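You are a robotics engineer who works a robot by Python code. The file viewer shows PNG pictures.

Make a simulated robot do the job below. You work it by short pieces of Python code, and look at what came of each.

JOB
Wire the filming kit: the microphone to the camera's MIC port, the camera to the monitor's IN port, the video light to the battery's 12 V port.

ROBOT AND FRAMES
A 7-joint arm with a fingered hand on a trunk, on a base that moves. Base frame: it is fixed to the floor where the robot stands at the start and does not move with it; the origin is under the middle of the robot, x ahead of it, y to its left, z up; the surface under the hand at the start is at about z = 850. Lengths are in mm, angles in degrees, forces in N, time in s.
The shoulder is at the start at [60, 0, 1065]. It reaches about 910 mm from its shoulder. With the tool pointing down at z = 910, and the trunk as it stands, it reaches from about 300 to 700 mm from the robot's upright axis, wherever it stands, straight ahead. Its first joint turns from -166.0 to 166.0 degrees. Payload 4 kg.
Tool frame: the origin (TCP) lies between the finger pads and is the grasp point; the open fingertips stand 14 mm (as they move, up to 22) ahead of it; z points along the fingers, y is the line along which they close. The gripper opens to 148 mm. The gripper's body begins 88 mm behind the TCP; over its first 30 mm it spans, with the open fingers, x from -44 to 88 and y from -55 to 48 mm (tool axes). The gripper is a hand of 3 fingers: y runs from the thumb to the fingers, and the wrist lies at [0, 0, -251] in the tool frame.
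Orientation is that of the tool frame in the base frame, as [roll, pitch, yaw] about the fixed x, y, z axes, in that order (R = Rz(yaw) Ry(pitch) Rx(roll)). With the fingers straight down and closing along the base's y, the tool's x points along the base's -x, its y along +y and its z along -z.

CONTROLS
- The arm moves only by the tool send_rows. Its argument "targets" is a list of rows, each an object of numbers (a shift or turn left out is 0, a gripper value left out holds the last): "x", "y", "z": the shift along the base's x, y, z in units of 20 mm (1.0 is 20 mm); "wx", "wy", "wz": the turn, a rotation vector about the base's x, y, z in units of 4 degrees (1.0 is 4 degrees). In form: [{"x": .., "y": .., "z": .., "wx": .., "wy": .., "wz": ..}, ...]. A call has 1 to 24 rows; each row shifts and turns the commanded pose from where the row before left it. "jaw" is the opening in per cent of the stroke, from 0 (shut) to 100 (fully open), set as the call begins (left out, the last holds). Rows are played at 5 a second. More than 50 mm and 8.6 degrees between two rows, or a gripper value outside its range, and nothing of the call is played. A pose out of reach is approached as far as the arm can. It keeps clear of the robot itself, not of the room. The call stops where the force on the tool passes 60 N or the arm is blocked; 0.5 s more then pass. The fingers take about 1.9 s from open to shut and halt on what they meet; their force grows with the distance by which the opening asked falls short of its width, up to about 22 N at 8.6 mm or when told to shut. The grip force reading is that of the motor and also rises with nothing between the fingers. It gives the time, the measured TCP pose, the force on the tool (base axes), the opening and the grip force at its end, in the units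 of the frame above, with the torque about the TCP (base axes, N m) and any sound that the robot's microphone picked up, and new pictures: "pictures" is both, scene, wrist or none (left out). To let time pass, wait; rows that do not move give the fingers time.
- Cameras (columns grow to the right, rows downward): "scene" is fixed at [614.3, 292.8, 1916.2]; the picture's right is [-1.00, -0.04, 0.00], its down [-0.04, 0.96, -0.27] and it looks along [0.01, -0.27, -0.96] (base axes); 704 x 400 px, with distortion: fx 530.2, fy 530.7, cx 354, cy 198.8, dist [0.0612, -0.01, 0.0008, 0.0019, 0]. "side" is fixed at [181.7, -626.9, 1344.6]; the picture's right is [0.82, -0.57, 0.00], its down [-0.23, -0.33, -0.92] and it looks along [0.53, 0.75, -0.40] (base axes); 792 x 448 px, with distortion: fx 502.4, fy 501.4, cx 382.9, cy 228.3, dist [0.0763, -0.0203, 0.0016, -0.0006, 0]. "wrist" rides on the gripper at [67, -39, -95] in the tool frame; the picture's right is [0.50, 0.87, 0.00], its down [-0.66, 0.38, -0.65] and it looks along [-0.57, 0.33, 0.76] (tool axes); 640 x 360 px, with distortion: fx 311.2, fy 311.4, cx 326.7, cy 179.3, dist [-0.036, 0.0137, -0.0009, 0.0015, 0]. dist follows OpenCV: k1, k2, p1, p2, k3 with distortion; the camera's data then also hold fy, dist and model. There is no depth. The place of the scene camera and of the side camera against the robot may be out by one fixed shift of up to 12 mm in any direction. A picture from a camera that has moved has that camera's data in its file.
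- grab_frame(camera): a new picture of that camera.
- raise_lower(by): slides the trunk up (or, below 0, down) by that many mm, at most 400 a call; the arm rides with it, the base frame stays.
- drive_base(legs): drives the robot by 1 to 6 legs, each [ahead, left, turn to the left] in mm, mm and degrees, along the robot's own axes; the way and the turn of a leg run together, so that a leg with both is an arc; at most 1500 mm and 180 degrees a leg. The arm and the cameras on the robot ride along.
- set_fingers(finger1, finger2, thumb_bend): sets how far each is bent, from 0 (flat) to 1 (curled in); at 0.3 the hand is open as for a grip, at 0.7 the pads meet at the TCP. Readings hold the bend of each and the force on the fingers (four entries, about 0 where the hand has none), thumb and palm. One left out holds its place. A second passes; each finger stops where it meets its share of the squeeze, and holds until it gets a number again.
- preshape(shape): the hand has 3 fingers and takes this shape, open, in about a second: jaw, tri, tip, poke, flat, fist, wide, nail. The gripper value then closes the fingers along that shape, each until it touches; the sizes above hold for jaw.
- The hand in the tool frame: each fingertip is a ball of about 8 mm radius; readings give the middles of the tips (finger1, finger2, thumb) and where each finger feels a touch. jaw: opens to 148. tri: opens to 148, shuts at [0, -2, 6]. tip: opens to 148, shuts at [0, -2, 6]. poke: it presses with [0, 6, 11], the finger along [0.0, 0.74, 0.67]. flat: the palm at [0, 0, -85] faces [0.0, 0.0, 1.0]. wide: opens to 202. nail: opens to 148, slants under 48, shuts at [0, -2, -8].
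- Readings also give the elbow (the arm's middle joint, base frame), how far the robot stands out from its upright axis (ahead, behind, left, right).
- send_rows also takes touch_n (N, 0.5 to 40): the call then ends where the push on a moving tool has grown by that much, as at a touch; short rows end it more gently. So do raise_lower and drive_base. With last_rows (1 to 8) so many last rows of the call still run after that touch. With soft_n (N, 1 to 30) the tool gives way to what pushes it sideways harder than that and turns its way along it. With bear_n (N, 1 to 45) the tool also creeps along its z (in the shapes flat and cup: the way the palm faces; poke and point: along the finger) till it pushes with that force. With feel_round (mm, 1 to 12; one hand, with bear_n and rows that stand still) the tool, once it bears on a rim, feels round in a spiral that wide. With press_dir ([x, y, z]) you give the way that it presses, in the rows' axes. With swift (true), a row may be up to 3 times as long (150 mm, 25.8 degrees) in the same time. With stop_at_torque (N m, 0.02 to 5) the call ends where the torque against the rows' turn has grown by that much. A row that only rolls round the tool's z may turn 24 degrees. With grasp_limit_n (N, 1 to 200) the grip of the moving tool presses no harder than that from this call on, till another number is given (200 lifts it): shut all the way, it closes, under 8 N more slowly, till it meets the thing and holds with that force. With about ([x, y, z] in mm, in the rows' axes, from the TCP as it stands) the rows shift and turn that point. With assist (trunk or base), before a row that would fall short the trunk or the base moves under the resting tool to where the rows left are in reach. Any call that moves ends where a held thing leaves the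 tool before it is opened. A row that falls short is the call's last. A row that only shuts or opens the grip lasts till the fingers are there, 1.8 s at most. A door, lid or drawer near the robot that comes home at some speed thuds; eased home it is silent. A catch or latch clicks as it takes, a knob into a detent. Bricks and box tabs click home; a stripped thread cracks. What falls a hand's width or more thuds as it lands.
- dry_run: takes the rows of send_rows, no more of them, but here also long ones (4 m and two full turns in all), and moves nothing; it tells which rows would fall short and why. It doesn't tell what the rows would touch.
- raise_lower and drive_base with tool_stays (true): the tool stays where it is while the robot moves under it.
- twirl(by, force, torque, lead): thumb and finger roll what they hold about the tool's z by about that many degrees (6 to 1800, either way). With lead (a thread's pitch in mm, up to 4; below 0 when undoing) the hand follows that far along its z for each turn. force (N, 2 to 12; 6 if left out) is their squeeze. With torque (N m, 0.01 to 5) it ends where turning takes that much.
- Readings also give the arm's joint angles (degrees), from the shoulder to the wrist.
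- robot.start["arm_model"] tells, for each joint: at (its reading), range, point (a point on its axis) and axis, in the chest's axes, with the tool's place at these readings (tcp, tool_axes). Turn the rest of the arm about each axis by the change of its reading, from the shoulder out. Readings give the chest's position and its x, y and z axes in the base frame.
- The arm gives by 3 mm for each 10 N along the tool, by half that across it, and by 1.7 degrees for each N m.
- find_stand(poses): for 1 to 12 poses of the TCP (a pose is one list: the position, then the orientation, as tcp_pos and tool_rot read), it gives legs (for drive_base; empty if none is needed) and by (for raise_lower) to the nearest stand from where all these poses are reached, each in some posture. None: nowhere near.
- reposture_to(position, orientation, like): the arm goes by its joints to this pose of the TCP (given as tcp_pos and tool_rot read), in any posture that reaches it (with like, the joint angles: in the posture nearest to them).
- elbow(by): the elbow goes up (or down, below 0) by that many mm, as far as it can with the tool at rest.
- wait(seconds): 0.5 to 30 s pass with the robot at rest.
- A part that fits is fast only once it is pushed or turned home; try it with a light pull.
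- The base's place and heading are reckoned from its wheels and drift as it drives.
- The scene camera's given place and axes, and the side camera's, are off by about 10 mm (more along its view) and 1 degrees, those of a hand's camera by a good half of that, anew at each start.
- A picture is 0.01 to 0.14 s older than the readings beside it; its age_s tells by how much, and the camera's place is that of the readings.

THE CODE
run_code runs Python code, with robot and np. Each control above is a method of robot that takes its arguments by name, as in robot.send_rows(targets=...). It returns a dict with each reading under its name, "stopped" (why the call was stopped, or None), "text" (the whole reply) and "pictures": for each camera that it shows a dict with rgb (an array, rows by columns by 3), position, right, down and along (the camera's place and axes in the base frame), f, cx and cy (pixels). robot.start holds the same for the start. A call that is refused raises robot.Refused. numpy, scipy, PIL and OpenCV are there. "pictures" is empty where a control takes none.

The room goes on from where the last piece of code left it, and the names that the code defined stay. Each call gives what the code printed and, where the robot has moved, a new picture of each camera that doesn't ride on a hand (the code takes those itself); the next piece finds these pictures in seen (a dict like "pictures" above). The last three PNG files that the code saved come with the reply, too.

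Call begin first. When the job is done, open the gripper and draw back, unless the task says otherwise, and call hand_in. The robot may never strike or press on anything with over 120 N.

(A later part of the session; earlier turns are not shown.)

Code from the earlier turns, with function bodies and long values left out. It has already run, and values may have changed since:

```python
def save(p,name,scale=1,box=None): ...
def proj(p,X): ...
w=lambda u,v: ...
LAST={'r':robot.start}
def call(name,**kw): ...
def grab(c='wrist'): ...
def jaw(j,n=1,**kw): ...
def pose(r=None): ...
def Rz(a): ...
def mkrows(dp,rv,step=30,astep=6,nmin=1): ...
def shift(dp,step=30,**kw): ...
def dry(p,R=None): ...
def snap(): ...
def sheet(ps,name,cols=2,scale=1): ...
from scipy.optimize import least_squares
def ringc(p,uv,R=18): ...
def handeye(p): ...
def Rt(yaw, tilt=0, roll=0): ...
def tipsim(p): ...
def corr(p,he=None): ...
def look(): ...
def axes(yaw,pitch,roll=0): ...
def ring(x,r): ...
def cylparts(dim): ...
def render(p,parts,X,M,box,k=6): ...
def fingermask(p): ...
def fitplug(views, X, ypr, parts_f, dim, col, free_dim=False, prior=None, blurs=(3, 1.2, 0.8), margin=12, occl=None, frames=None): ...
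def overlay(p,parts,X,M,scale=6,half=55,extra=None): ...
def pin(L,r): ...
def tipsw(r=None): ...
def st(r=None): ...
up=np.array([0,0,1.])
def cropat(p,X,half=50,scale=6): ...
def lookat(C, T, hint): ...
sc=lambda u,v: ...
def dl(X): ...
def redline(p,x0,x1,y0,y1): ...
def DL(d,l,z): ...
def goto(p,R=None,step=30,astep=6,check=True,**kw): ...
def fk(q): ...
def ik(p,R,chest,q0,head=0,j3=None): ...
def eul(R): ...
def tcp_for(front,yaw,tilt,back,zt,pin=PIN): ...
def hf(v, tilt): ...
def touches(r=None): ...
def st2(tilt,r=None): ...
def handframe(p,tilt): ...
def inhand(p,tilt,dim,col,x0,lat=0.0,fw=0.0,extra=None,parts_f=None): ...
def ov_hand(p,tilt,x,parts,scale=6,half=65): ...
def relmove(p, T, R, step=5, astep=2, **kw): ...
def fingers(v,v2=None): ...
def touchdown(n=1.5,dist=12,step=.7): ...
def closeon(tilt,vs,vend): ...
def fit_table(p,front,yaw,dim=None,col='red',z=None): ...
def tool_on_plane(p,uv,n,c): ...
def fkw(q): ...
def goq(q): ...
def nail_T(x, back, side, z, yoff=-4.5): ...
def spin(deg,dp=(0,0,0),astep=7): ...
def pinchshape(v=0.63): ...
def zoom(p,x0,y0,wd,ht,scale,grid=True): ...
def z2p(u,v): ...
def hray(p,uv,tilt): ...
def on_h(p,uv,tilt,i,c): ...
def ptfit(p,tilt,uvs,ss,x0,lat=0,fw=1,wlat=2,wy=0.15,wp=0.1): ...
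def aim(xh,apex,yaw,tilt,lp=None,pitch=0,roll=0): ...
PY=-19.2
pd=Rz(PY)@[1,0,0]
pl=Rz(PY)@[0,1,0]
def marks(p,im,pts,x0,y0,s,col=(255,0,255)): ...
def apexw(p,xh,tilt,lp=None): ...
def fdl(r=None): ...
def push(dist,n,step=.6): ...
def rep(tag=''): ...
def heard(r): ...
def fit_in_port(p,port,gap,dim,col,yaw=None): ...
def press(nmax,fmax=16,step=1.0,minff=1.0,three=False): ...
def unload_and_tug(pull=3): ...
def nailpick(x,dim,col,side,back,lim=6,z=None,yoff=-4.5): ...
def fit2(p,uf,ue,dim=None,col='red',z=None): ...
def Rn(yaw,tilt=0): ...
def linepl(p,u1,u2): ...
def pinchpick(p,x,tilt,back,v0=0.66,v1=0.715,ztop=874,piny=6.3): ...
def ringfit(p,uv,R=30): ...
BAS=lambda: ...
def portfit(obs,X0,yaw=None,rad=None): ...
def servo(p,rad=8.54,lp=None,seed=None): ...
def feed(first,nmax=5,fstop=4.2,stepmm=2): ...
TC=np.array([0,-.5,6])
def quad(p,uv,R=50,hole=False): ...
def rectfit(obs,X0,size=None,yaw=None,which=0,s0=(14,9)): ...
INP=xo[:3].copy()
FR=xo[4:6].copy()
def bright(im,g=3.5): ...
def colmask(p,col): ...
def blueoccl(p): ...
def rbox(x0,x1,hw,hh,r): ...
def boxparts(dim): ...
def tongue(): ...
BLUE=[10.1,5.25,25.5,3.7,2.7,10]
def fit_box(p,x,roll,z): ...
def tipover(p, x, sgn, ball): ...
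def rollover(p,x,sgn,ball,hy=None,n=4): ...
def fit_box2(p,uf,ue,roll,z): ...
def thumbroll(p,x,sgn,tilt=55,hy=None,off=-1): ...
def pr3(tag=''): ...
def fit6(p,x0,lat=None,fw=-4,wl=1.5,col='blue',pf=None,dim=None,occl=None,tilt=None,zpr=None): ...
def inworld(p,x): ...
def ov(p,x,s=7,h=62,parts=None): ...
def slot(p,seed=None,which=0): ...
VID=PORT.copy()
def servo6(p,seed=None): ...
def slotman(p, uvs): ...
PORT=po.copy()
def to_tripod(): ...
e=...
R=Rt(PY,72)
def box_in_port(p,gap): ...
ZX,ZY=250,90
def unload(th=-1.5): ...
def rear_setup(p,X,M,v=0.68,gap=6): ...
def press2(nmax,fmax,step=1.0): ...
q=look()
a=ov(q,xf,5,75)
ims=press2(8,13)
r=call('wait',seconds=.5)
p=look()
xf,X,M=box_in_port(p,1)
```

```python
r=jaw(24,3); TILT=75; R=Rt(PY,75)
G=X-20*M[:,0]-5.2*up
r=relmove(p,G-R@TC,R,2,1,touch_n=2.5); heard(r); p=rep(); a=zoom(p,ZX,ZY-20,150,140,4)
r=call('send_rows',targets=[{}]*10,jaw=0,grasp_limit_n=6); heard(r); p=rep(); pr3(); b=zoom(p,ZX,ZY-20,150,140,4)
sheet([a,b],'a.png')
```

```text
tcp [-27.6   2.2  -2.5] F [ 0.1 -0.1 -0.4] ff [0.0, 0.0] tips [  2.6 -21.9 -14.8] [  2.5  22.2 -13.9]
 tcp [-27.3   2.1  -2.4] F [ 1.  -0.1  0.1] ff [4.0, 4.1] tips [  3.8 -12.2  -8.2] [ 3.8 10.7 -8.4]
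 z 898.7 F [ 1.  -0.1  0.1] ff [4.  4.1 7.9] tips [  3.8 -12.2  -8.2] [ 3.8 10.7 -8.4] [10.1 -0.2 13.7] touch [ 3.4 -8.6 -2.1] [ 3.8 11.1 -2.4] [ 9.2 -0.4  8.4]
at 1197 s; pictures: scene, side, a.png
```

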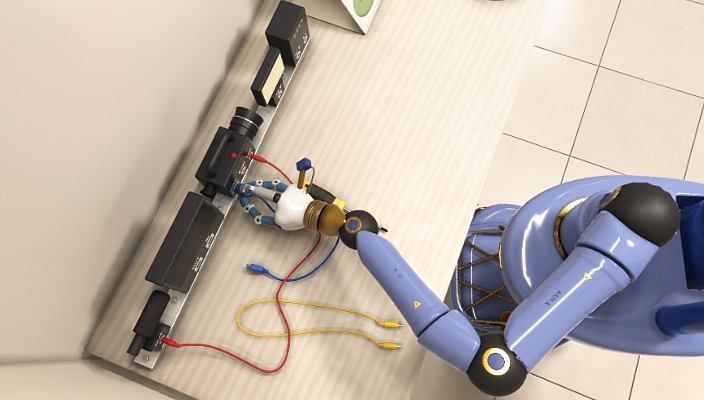

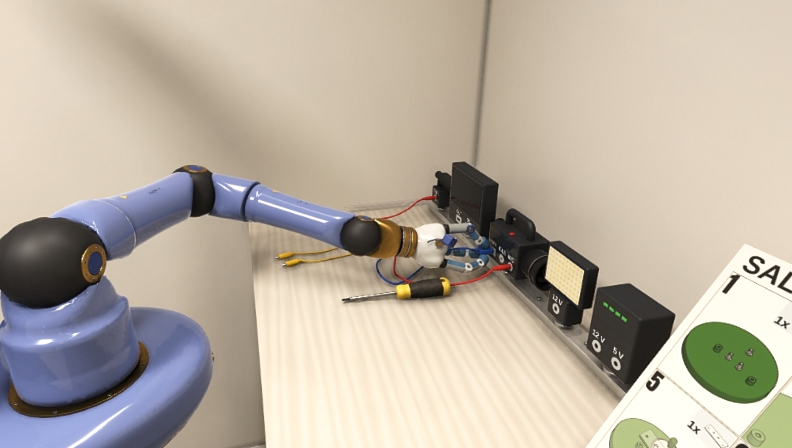

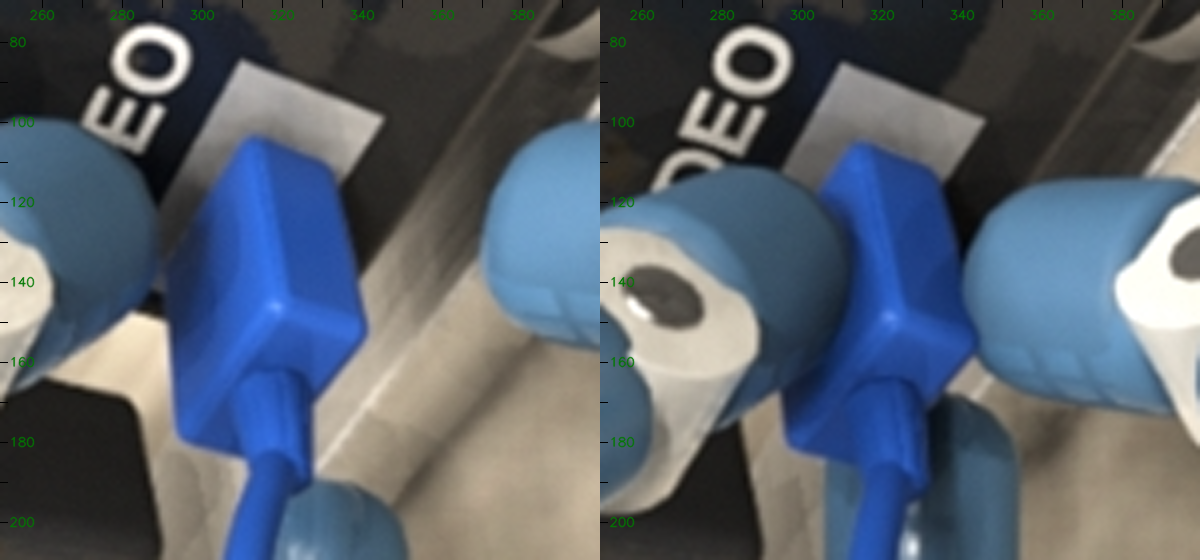

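```python
r=call('send_rows',targets=[{}]*5,jaw=0,grasp_limit_n=14); pr3()
r=shift(-2*pl+1.5*pd-0.5*up,step=.5); p=rep(); pr3(); ZY=70
ims=press(8,fmax=11.5,three=True); pr3(); sheet(ims,'a.png',4)
```

```text
z 898.9 F [ 1.5 -0.5  0.8] ff [ 8.9  8.1 17.5] tips [  3.2 -11.3  -6.2] [ 3.  10.3 -7.6] [10.1 -0.2 13.7] touch [ 4.5 -9.1 -0.5] [ 4.3 10.  -0.9] [ 9.9 -0.2  9. ] 
 tcp [-27.1   1.9  -2.9] F [-1.1  2.4  2.3] ff [9.5, 8.1] tips [  2.8 -10.7  -5.8] [ 4.6  9.5 -6. ]
 z 897.2 F [-1.1  2.4  2.3] ff [ 9.5  8.1 18.4] tips [  2.8 -10.7  -5.8] [ 4.6  9.5 -6. ] [ 9.5  0.4 13.7] touch [ 3.6 -9.3 -1.9] [ 3.5 10.2 -0.9] [ 9.4 -0.1 10.5] 
0 tcp [-27.6   2.6  -3.3] F [-2.9  1.4  1.5] ff [ 9.9  8.5 19.1] tips [  2.8 -10.7  -5.8] [ 4.6  9.5 -6. ] [ 9.5  0.4 13.7]
1 tcp [-25.6   1.5  -2. ] F [-5.9  1.8  1.6] ff [10.5  9.1 18.9] tips [  3.2 -10.1  -6.3] [ 4.6  9.5 -6. ] [ 9.5  0.4 13.7]
2 tcp [-25.2   1.8  -1.8] F [-7.1  0.6  1.1] ff [11.3  9.8 20. ] tips [  3.2 -10.1  -6.3] [ 4.6  9.5 -6. ] [ 9.5  0.4 13.7]
3 tcp [-26.8   2.5  -1.1] F [-8.3  1.6  0.5] ff [11.4  9.9 20. ] tips [  3.2 -10.1  -6.3] [ 4.6  9.5 -6. ] [ 9.5  0.4 13.7]
4 tcp [-24.6   2.5  -1.4] F [-10.1   0.6   0.3] ff [11.6 10.2 20.1] tips [  2.2 -10.5  -6.3] [ 2.  10.6 -6.5] [ 8.8 -0.4 14.3]
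5 tcp [-24.4   2.4  -1.3] F [-10.4   0.2   0.5] ff [11.7 10.3 20. ] tips [  2.2 -10.5  -6.3] [ 2.  10.6 -6.5] [ 8.8 -0.4 14.3]
6 tcp [-23.3   1.6  -2.2] F [-12.6   0.2   0.5] ff [11.7 10.6 20.3] tips [  2.2 -10.5  -6.3] [ 2.6  9.3 -6.3] [ 8.4  0.3 14. ]
 z 898.5 F [-12.6   0.2   0.5] ff [11.7 10.6 20.3] tips [  2.2 -10.5  -6.3] [ 2.6  9.3 -6.3] [ 8.4  0.3 14. ] touch [  3.5 -10.5  -1.5] [ 3.7  8.6 -1.5] [ 8.3 -0.1  8.5]
at 1208 s; pictures: scene, side, a.png
```

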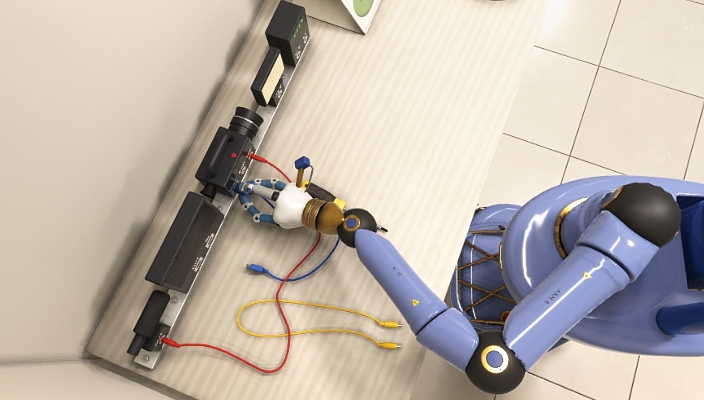

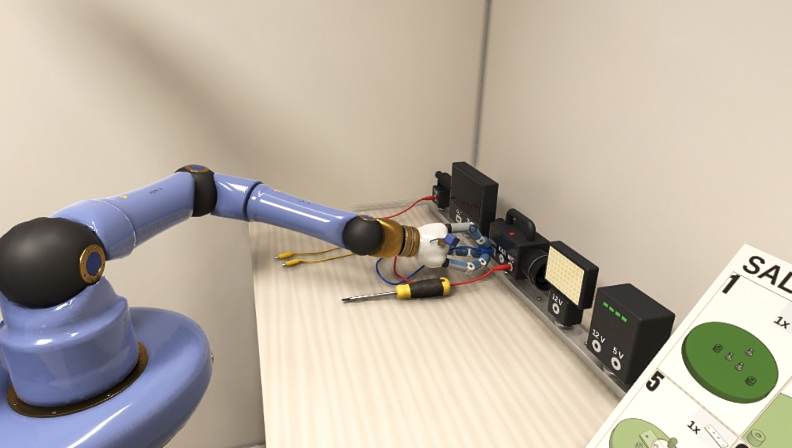

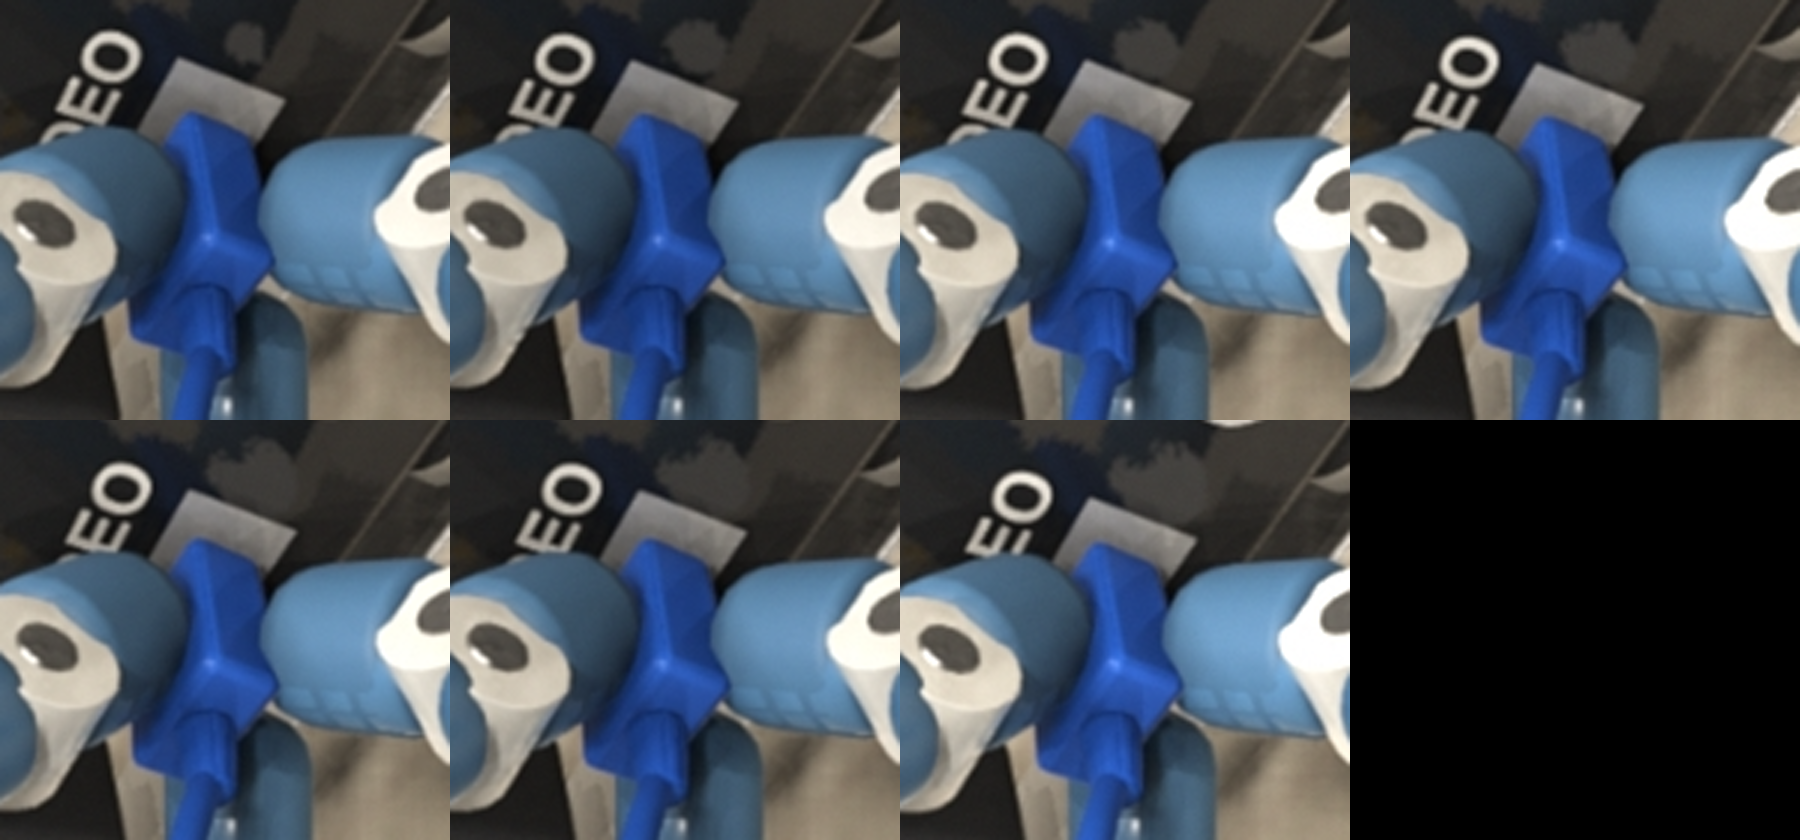

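```python
r=shift(-0.8*pl,step=.4)
ims=press(5,fmax=15.5,three=True); pr3(); sheet(ims,'b.png',4)
unload_and_tug(2.5); pr3()
r=jaw(21,5); r=call('wait',seconds=.5); pr3()
TILT=72; R=Rt(PY,72)
r=shift(-5*pd+3*up,step=2); r=goto(PORT-24*pd-R@TC+17*up-8*pd,R,step=4,astep=2,touch_n=3); heard(r); r=call('wait',seconds=.5); p=look()
xf,X,M=box_in_port(p,1); sheet([ov(p,xf,6,75),cropat(p,X,75,6)],'a.png')
```

```text
0 tcp [-22.8   1.3  -2. ] F [-13.7   0.4   0.8] ff [11.9 10.7 20.7] tips [  2.2 -10.5  -6.3] [ 2.6  9.3 -6.3] [ 8.4  0.3 14. ]
1 tcp [-22.2   1.8  -1.7] F [-15.7   0.5  -0.1] ff [11.6 11.  20.7] tips [  2.4 -10.4  -8. ] [ 1.7  8.9 -8.5] [ 8.4  0.3 14. ]
 z 899.0 F [-15.7   0.5  -0.1] ff [11.6 11.  20.7] tips [  2.4 -10.4  -8. ] [ 1.7  8.9 -8.5] [ 8.4  0.3 14. ] touch [ 3.  -9.5 -2.4] [ 2.4  8.9 -2.1] [ 7.5 -0.1  8.8] 
tug 8 [-23.5   2.1  -2.9] [ 2.6 -1.1  1. ]
rest [ 1.  -1.1  1. ]
 z 897.8 F [ 1.  -1.1  1. ] ff [ 9.6  8.8 19.3] tips [  3.5 -11.5  -7.3] [ 3.4  8.8 -7.4] [ 9.6 -0.3 14.5] touch [  3.6 -10.   -1.3] [ 4.3  9.1 -1.3] [ 8.9 -0.   9.7] 
 z 897.5 F [ 0.1  0.1 -0.2] ff [0.  0.1 0. ] tips [  2.5 -19.6 -12.9] [  2.2  19.5 -12.5] [11.7  0.5 21.7] touch 
front [1.3 0.4 0.8] [-23.9   0.2  -1.4]
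crop origin 263 48 scale 6
at 1230 s; pictures: scene, side, b.png, a.png
```

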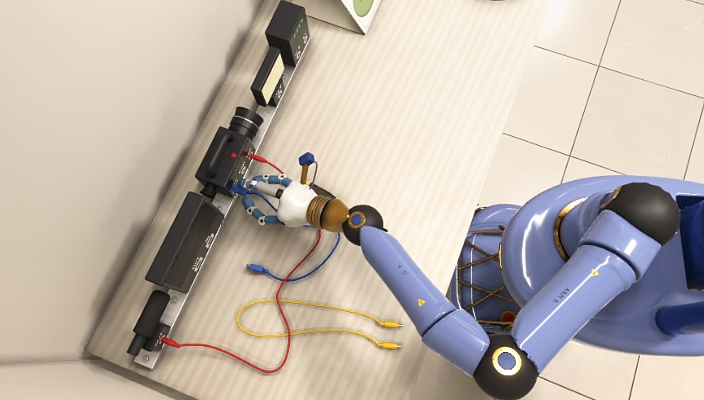

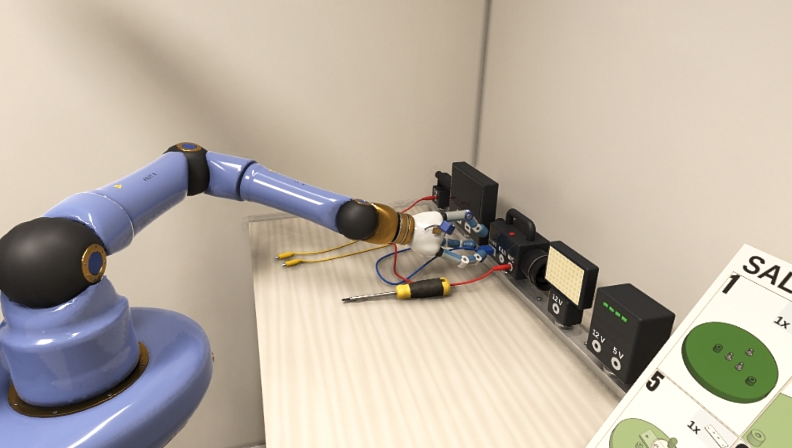

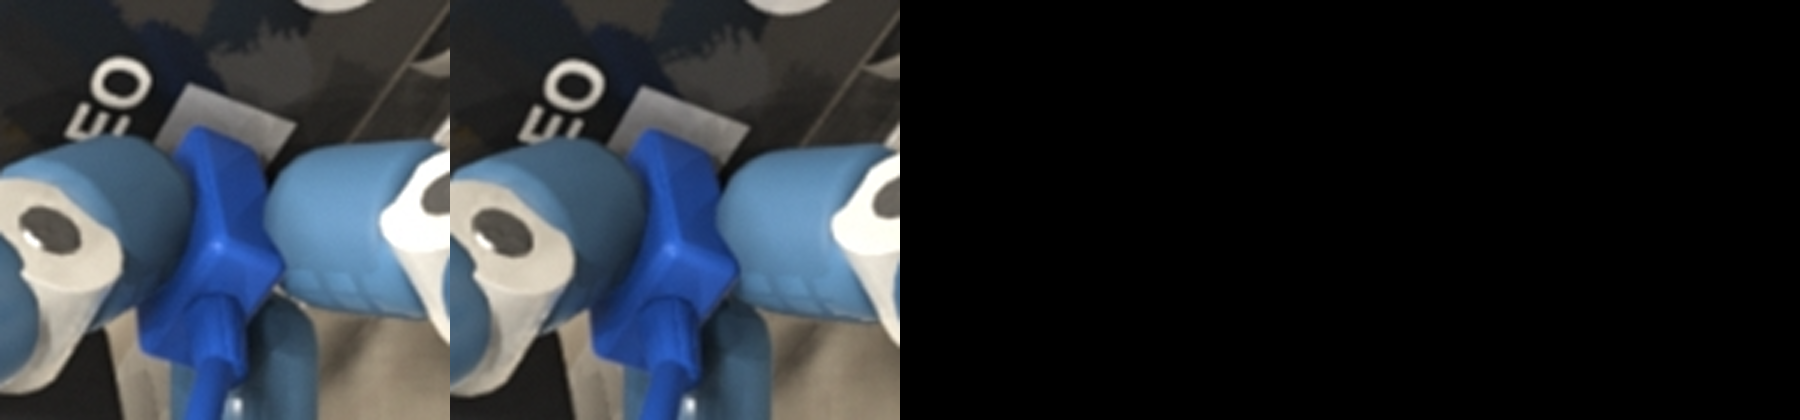

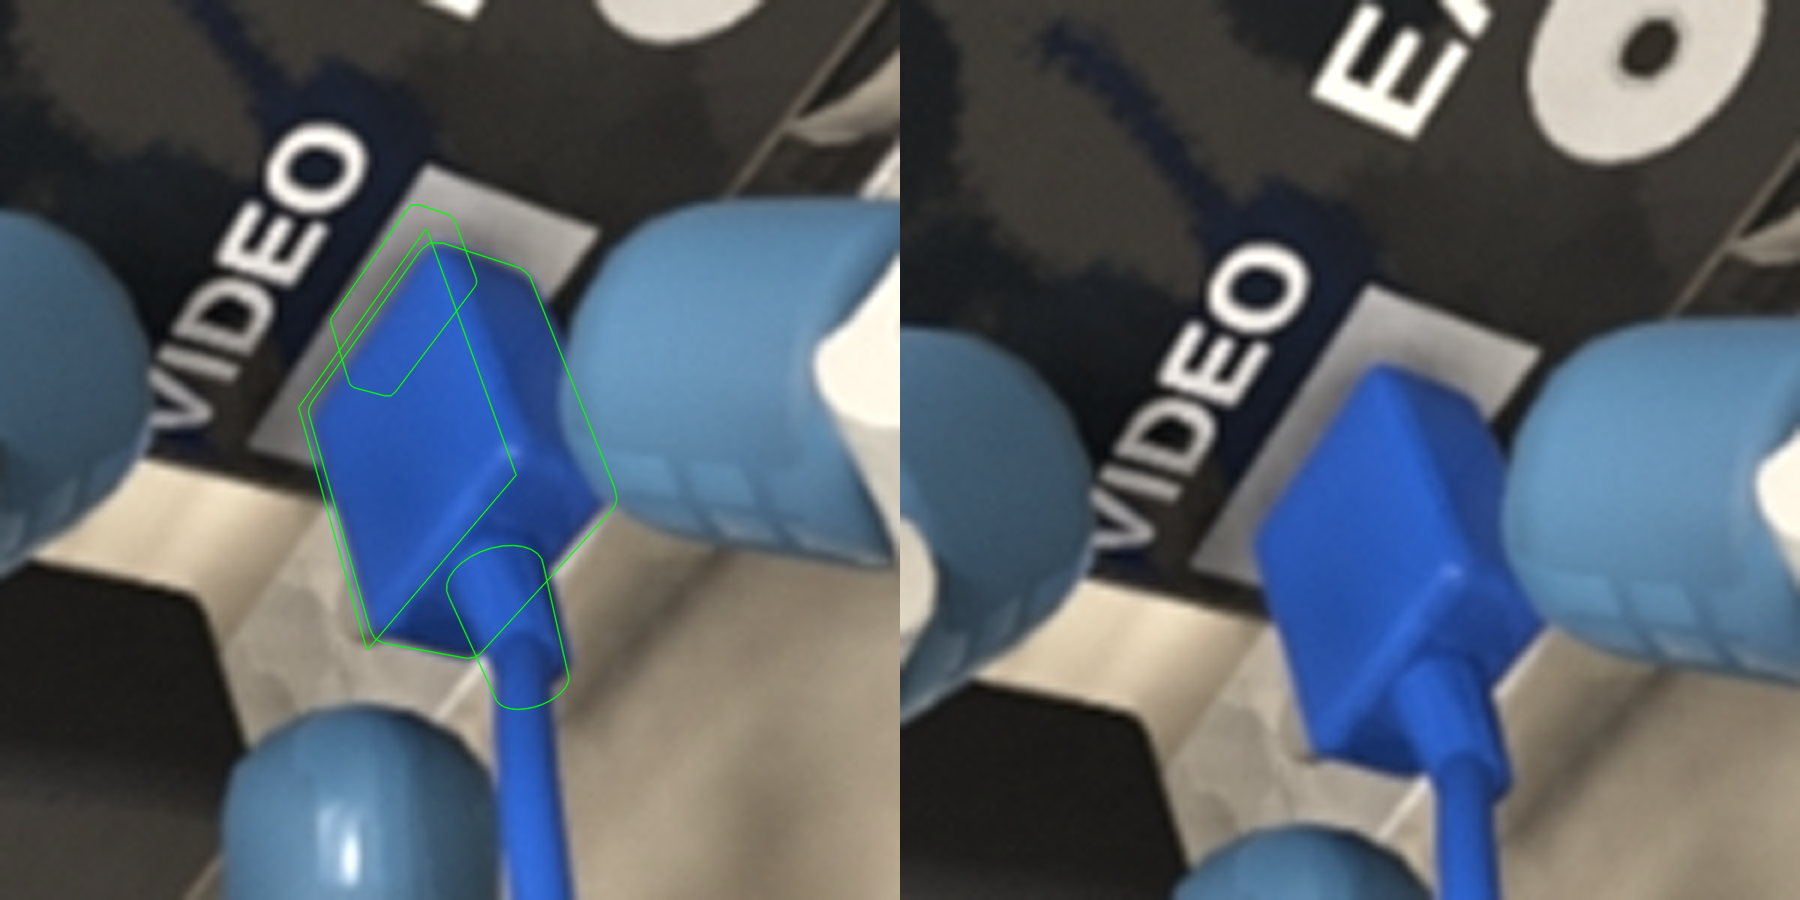

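```python
r=goto(PORT-70*pd+55*up,Rt(PY,72),step=8)
for t in (60,48):
    r=goto(PORT-70*pd+55*up,Rt(PY,t),step=10,astep=3,touch_n=4); heard(r); print(t,r['joint angles'],dl(np.array(r['elbow'])))
r=goto(PORT-135*pd+80*up+50*pl,Rt(PY,30),step=10,astep=3); print(r['joint angles'],dl(np.array(r['elbow'])))
```

```text
60 [-52.8, 61.5, -71.2, 108.6, -41.6, -23.6, -84.4] [ 257.5  389.6 1200.6]
48 [-40.1, 45.5, -54.0, 100.5, -94.9, -13.1, -48.5] [ 289.1  321.2 1273.9]
[-52.4, 51.3, -73.1, 91.9, -123.6, -46.1, -12.0] [ 250.9  357.8 1255.2]
at 1237 s; pictures: scene, side
```

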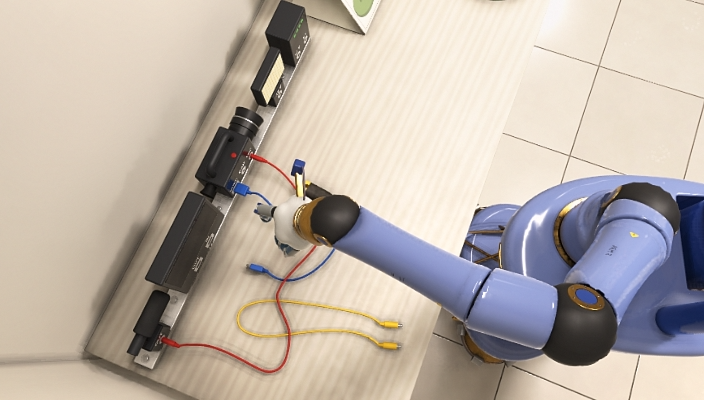

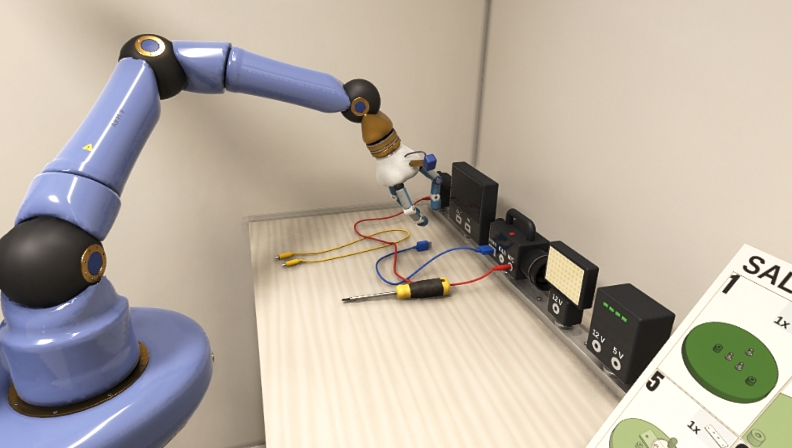

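```python
def unflip(T,R,qs=(0,30,20,90,-45,45,-125.),dmax=770):
    r=LAST['r']; q0=np.array(r['joint angles']); q1,e,_=ik(T,R,np.array(r['chest position']),np.array(qs,float),head=r['robot x, y, heading'][2]); print(q1,e)
    P=np.array([dl(fkw(q0+(q1-q0)*s)[0]) for s in np.linspace(0,1,11)]); print(P.min(0),P.max(0))
    assert e<1 and P[:,0].max()<dmax and P[:,2].min()>970 and P[:,1].max()<560
    for s in (.33,.66,1): goq(q0+(q1-q0)*s)
r=goto(DL(625,340,1020),Rt(PY,30),step=20); unflip(DL(640,340,1020),Rt(PY,30))
r=pinchshape(0.62); TILT=30
r=goto(VID-70*pd+50*up+10*pl,Rt(PY,30),step=15); r=goto(VID-33*pd+36*up+12*pl,Rt(PY,30),step=4,touch_n=2); heard(r); r=call('wait',seconds=.5); p=look(); save(p,'a.png',2); save(cropat(p,VID,50,9),'b.png')
```

```text
[   6.2   19.6   21.4  100.5  -36.1   40.2 -124.3] 9.695184633063605e-05
[625.4 335.4 984.6] [ 738.1  384.6 1021.6]
None [-44.5, 36.6, -50.2, 102.1, -99.6, -18.7, -46.0] [801.6, 124.5, 984.6]
None [-18.1, 28.1, -13.2, 101.3, -68.6, 10.7, -85.1] [811.7, 88.2, 998.3]
None [4.8, 19.4, 19.9, 100.7, -35.8, 39.7, -124.4] [717.8, 108.4, 1018.8]
crop origin 270 33 scale 9
at 1254 s; pictures: scene, side, a.png, b.png
```

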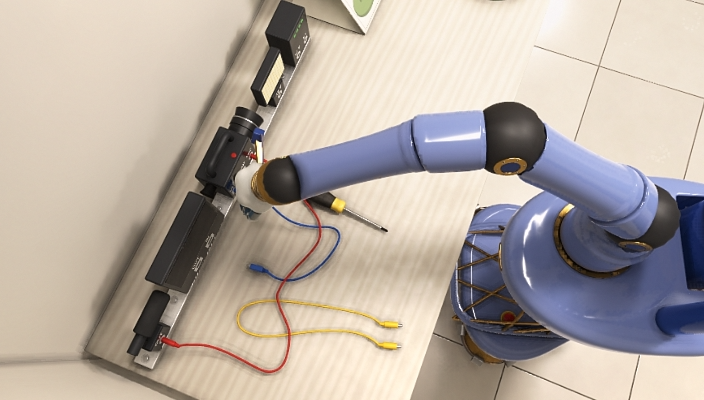

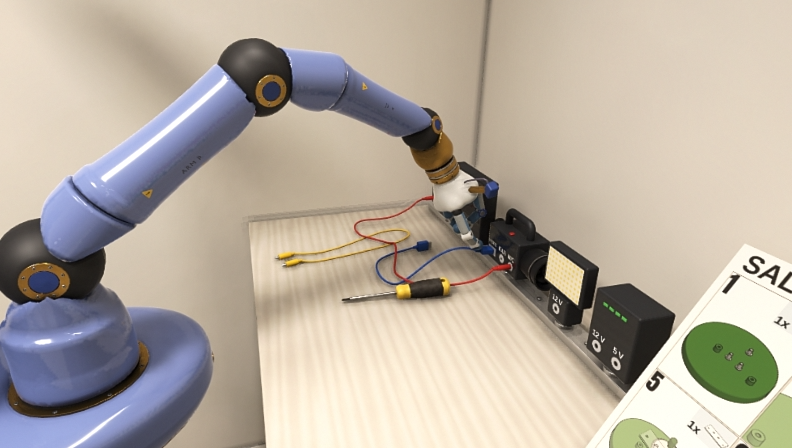

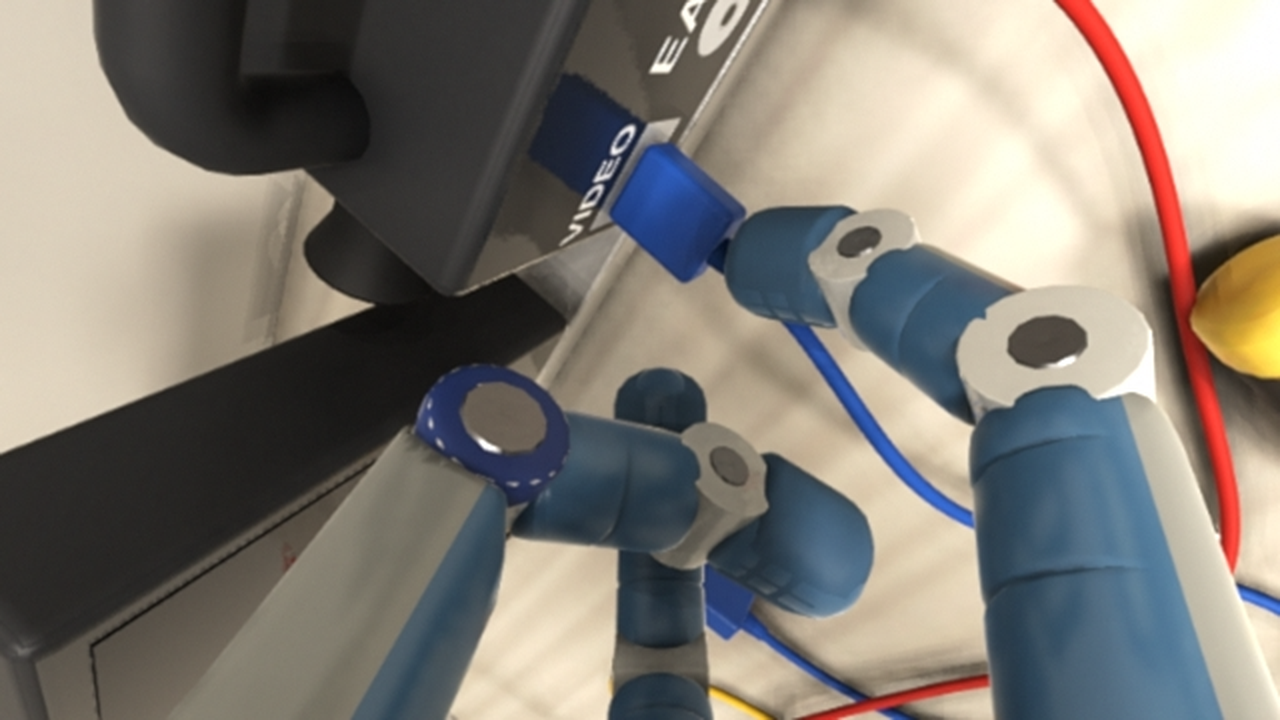

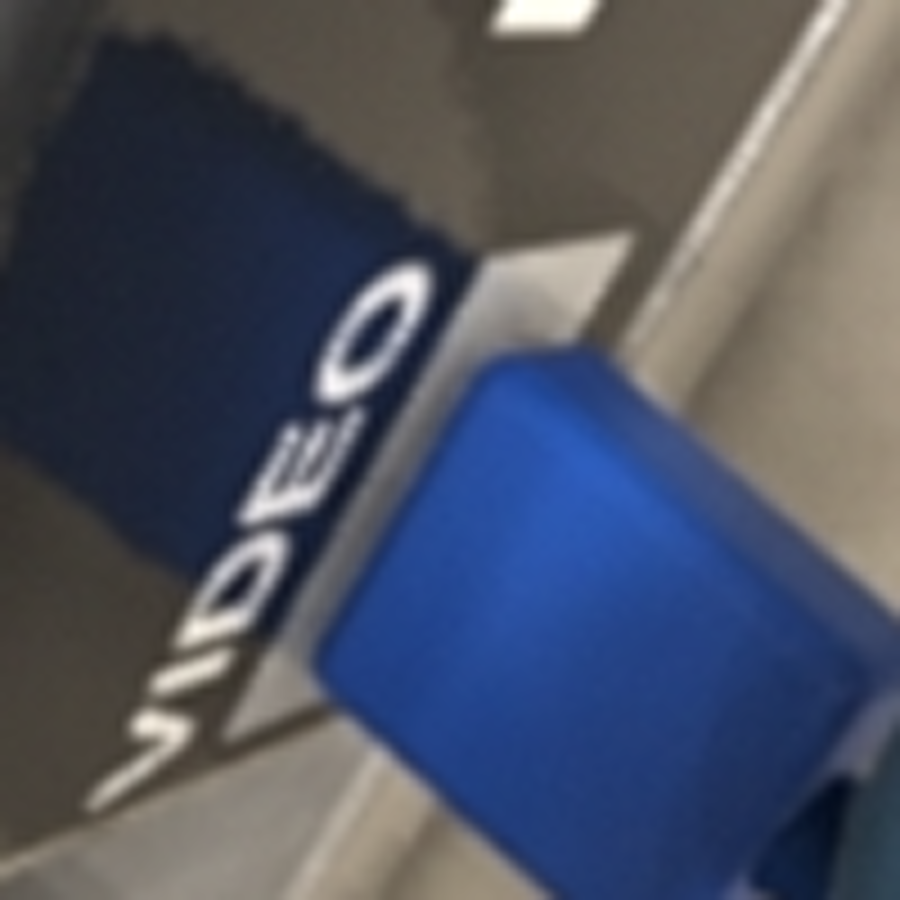

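```python
def framefit(p,uvs,idx,X0):
    S=[(-1,1),(-1,-1),(1,-1),(1,1)]
    def f(x):
        l_=Rz(x[3])@[0,1,0]; X=x[:3]+np.array([S[i][0]*FR[0]*l_+S[i][1]*FR[1]*up for i in idx])
        return np.r_[(proj(p,X)-np.array(uvs)).ravel(),(x[3]-PY)*1]
    s=least_squares(f,np.r_[X0,PY]); print('frame',s.x,s.fun); return s.x[:3]
def gapfit(p,po):
    def prior(x):
        a=axes(x[3],x[4])[:,0]; X=x[:3]+a*((po-x[:3])@pd+3)/(a@pd)
        return np.array([(X-po)@pl*4,(X-po)[2]*4,(x[3]-PY)*.1,x[4]*.3])
    x,_=fitplug([p],po-1*pd,[PY,0,0],boxparts,BLUE,'blue',prior=prior,blurs=(1.5,.8),occl=lambda p:blueoccl(p)|(p['rgb'][...,2]<85))
    print('gap',(x[:3]-po)@BAS(),x[3:]); return x
ZX,ZY,ZS=270,33,9
po=framefit(p,[z2p(482,257),z2p(638,229),z2p(221,744)],[0,1,3],VID)
x=gapfit(p,po)
a=overlay(p,boxparts(BLUE),x[:3],axes(x[3],x[4]),8,55); b=overlay(p,boxparts(BLUE),po,axes(x[3],x[4]),8,55); sheet([a,b],'a.png')
```

```text
frame [880.8  -3.2 901.2 -18.7] [ 0.5 -0.  -0.1  0.3 -0.5 -0.2  0.5]
gap [-0.6  0.2  0.2] [-20.   -2.3]
at 1254 s; pictures: a.png
```

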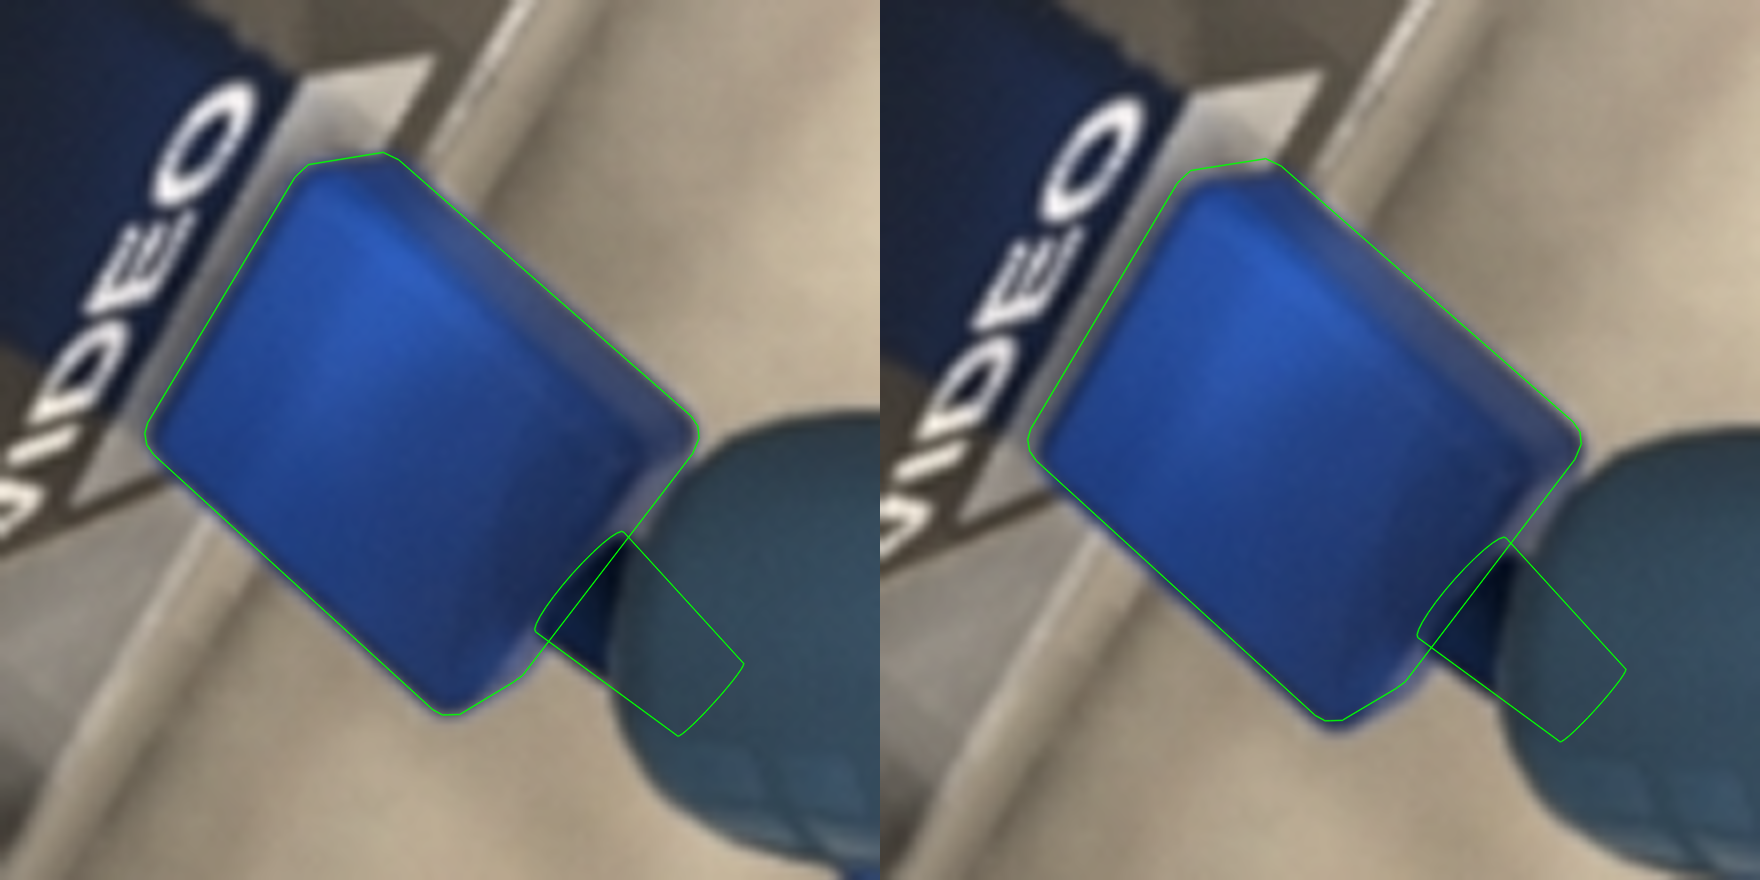

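```python
VID=po.copy()
r=goto(VID-75*pd+55*up+15*pl,Rt(PY,30),step=10); r=fingers(0.58)
r=goto(DL(715,425,915),Rt(-25,30),step=15); r=call('wait',seconds=.5); p=look(); save(p,'a.png',2)
PORT=INP.copy(); x,e=slot(p); print(x,e,(x[:3]-INP)@BAS())
```

```text
Traceback (most recent call last):
  File "code168", line 4, in <module>
    PORT=INP.copy(); x,e=slot(p); print(x,e,(x[:3]-INP)@BAS())
                         ~~~~^^^
  File "code145", line 28, in slot
    c=quad(p,proj(p,PORT)[0] if seed is None else seed); x,e=rectfit([(p,c)],PORT,size=FR,yaw=PY); return x,e
  File "code120", line 6, in quad
    hi=np.percentile(c[near],80); lo=np.percentile(c,25)
IndexError: index -1 is out of bounds for axis 0 with size 0
at 1259 s; pictures: scene, side, a.png
```

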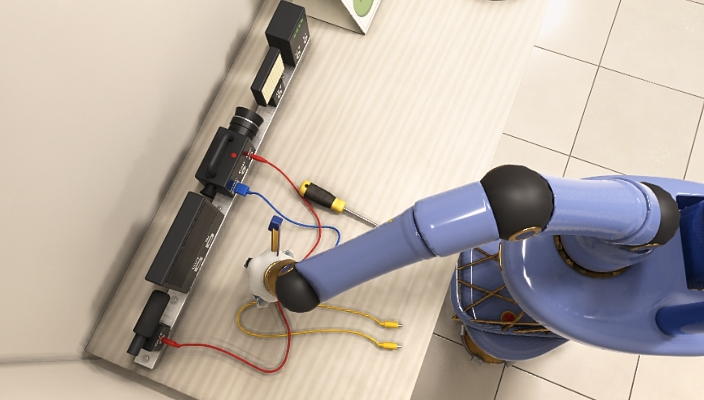

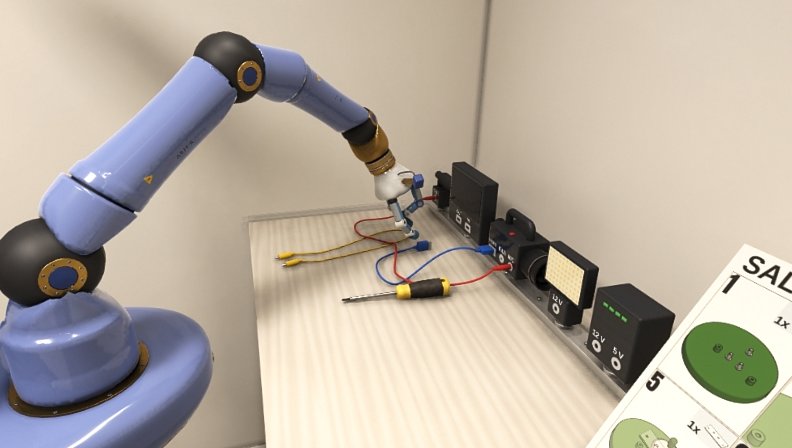

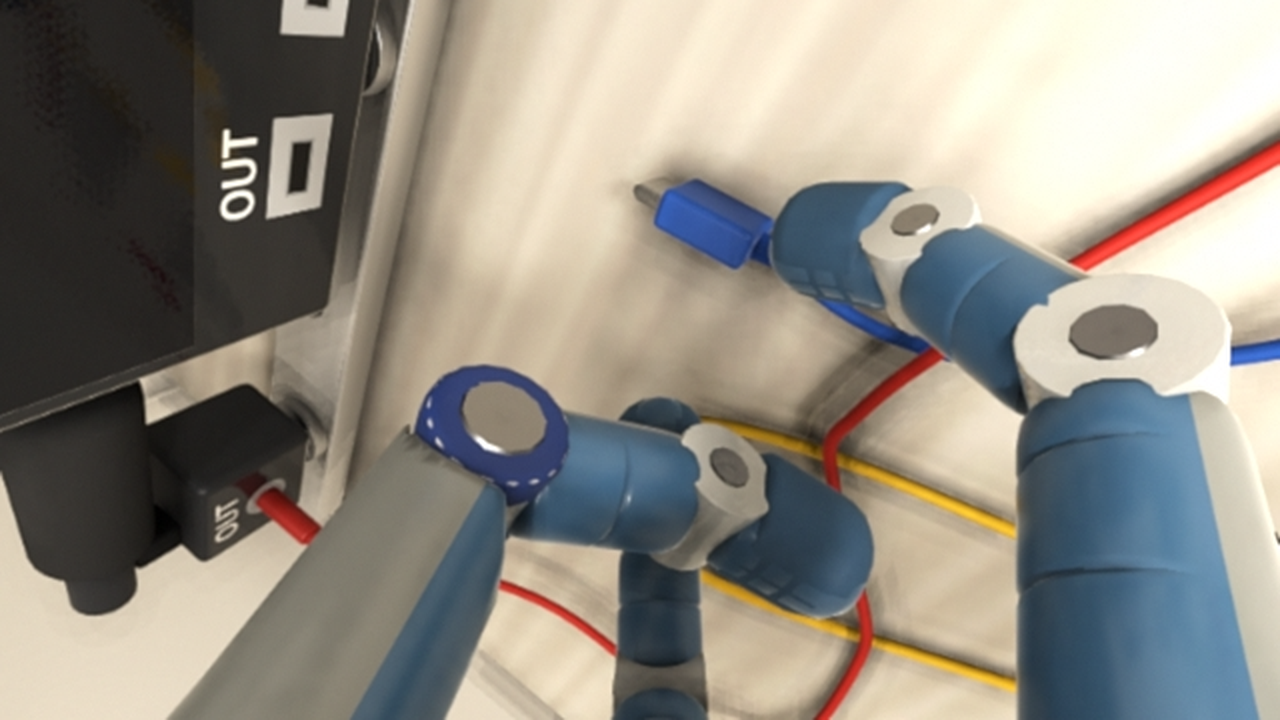

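```python
xB1=fit_box2(p,w(674,201),w(790,262),90,860.3)
def sidepush(p,x,sgn,ball,n=4,back=17,zb=872,dy=8,hy=None):
    M=axes(x[3],0); a,l_=M[:,0],M[:,1]; hy=x[3] if hy is None else hy; R=Rt(hy,30)
    C=x[:3]-back*a-sgn*15*l_; C[2]=zb
    T=C-axes(hy,0)@ball
    r=relmove(p,T+[0,0,16],R); r=shift([0,0,-16],step=3,touch_n=1.5); heard(r); ims=[grab()]
    for i in range(n):
        r=shift(sgn*dy*l_,step=1.6); heard(r); st2(30); ims.append(grab())
    sheet([zoom(i,260,50,220,180,3) for i in ims],'a.png',3)
sidepush(p,xB1,1,np.array([-10.7,-27.5,-12.8]))
```

```text
plug [840.1 150.7 860.3 -13.   -0. ] [741.6 422.5 860.3]
z 883.8 F [0.6, -1.2, -0.5] ff [0.0, 0.0] tips [-10.6 -28.2 -13. ] [-10.7  28.1 -13.7]  
z 883.0 F [-0.3, -0.2, 0.9] ff [0.1, 0.0] tips [-10.6 -28.2 -13. ] [-10.7  28.1 -13.7]  
z 883.5 F [-0.7, 0.5, -0.2] ff [0.1, 0.1] tips [-10.6 -28.2 -13. ] [-10.7  28.1 -13.7]  
z 882.9 F [1.4, -0.5, -0.6] ff [0.2, 0.0] tips [-10.6 -28.2 -13. ] [-10.7  28.1 -13.7]
at 1268 s; pictures: scene, side, a.png
```

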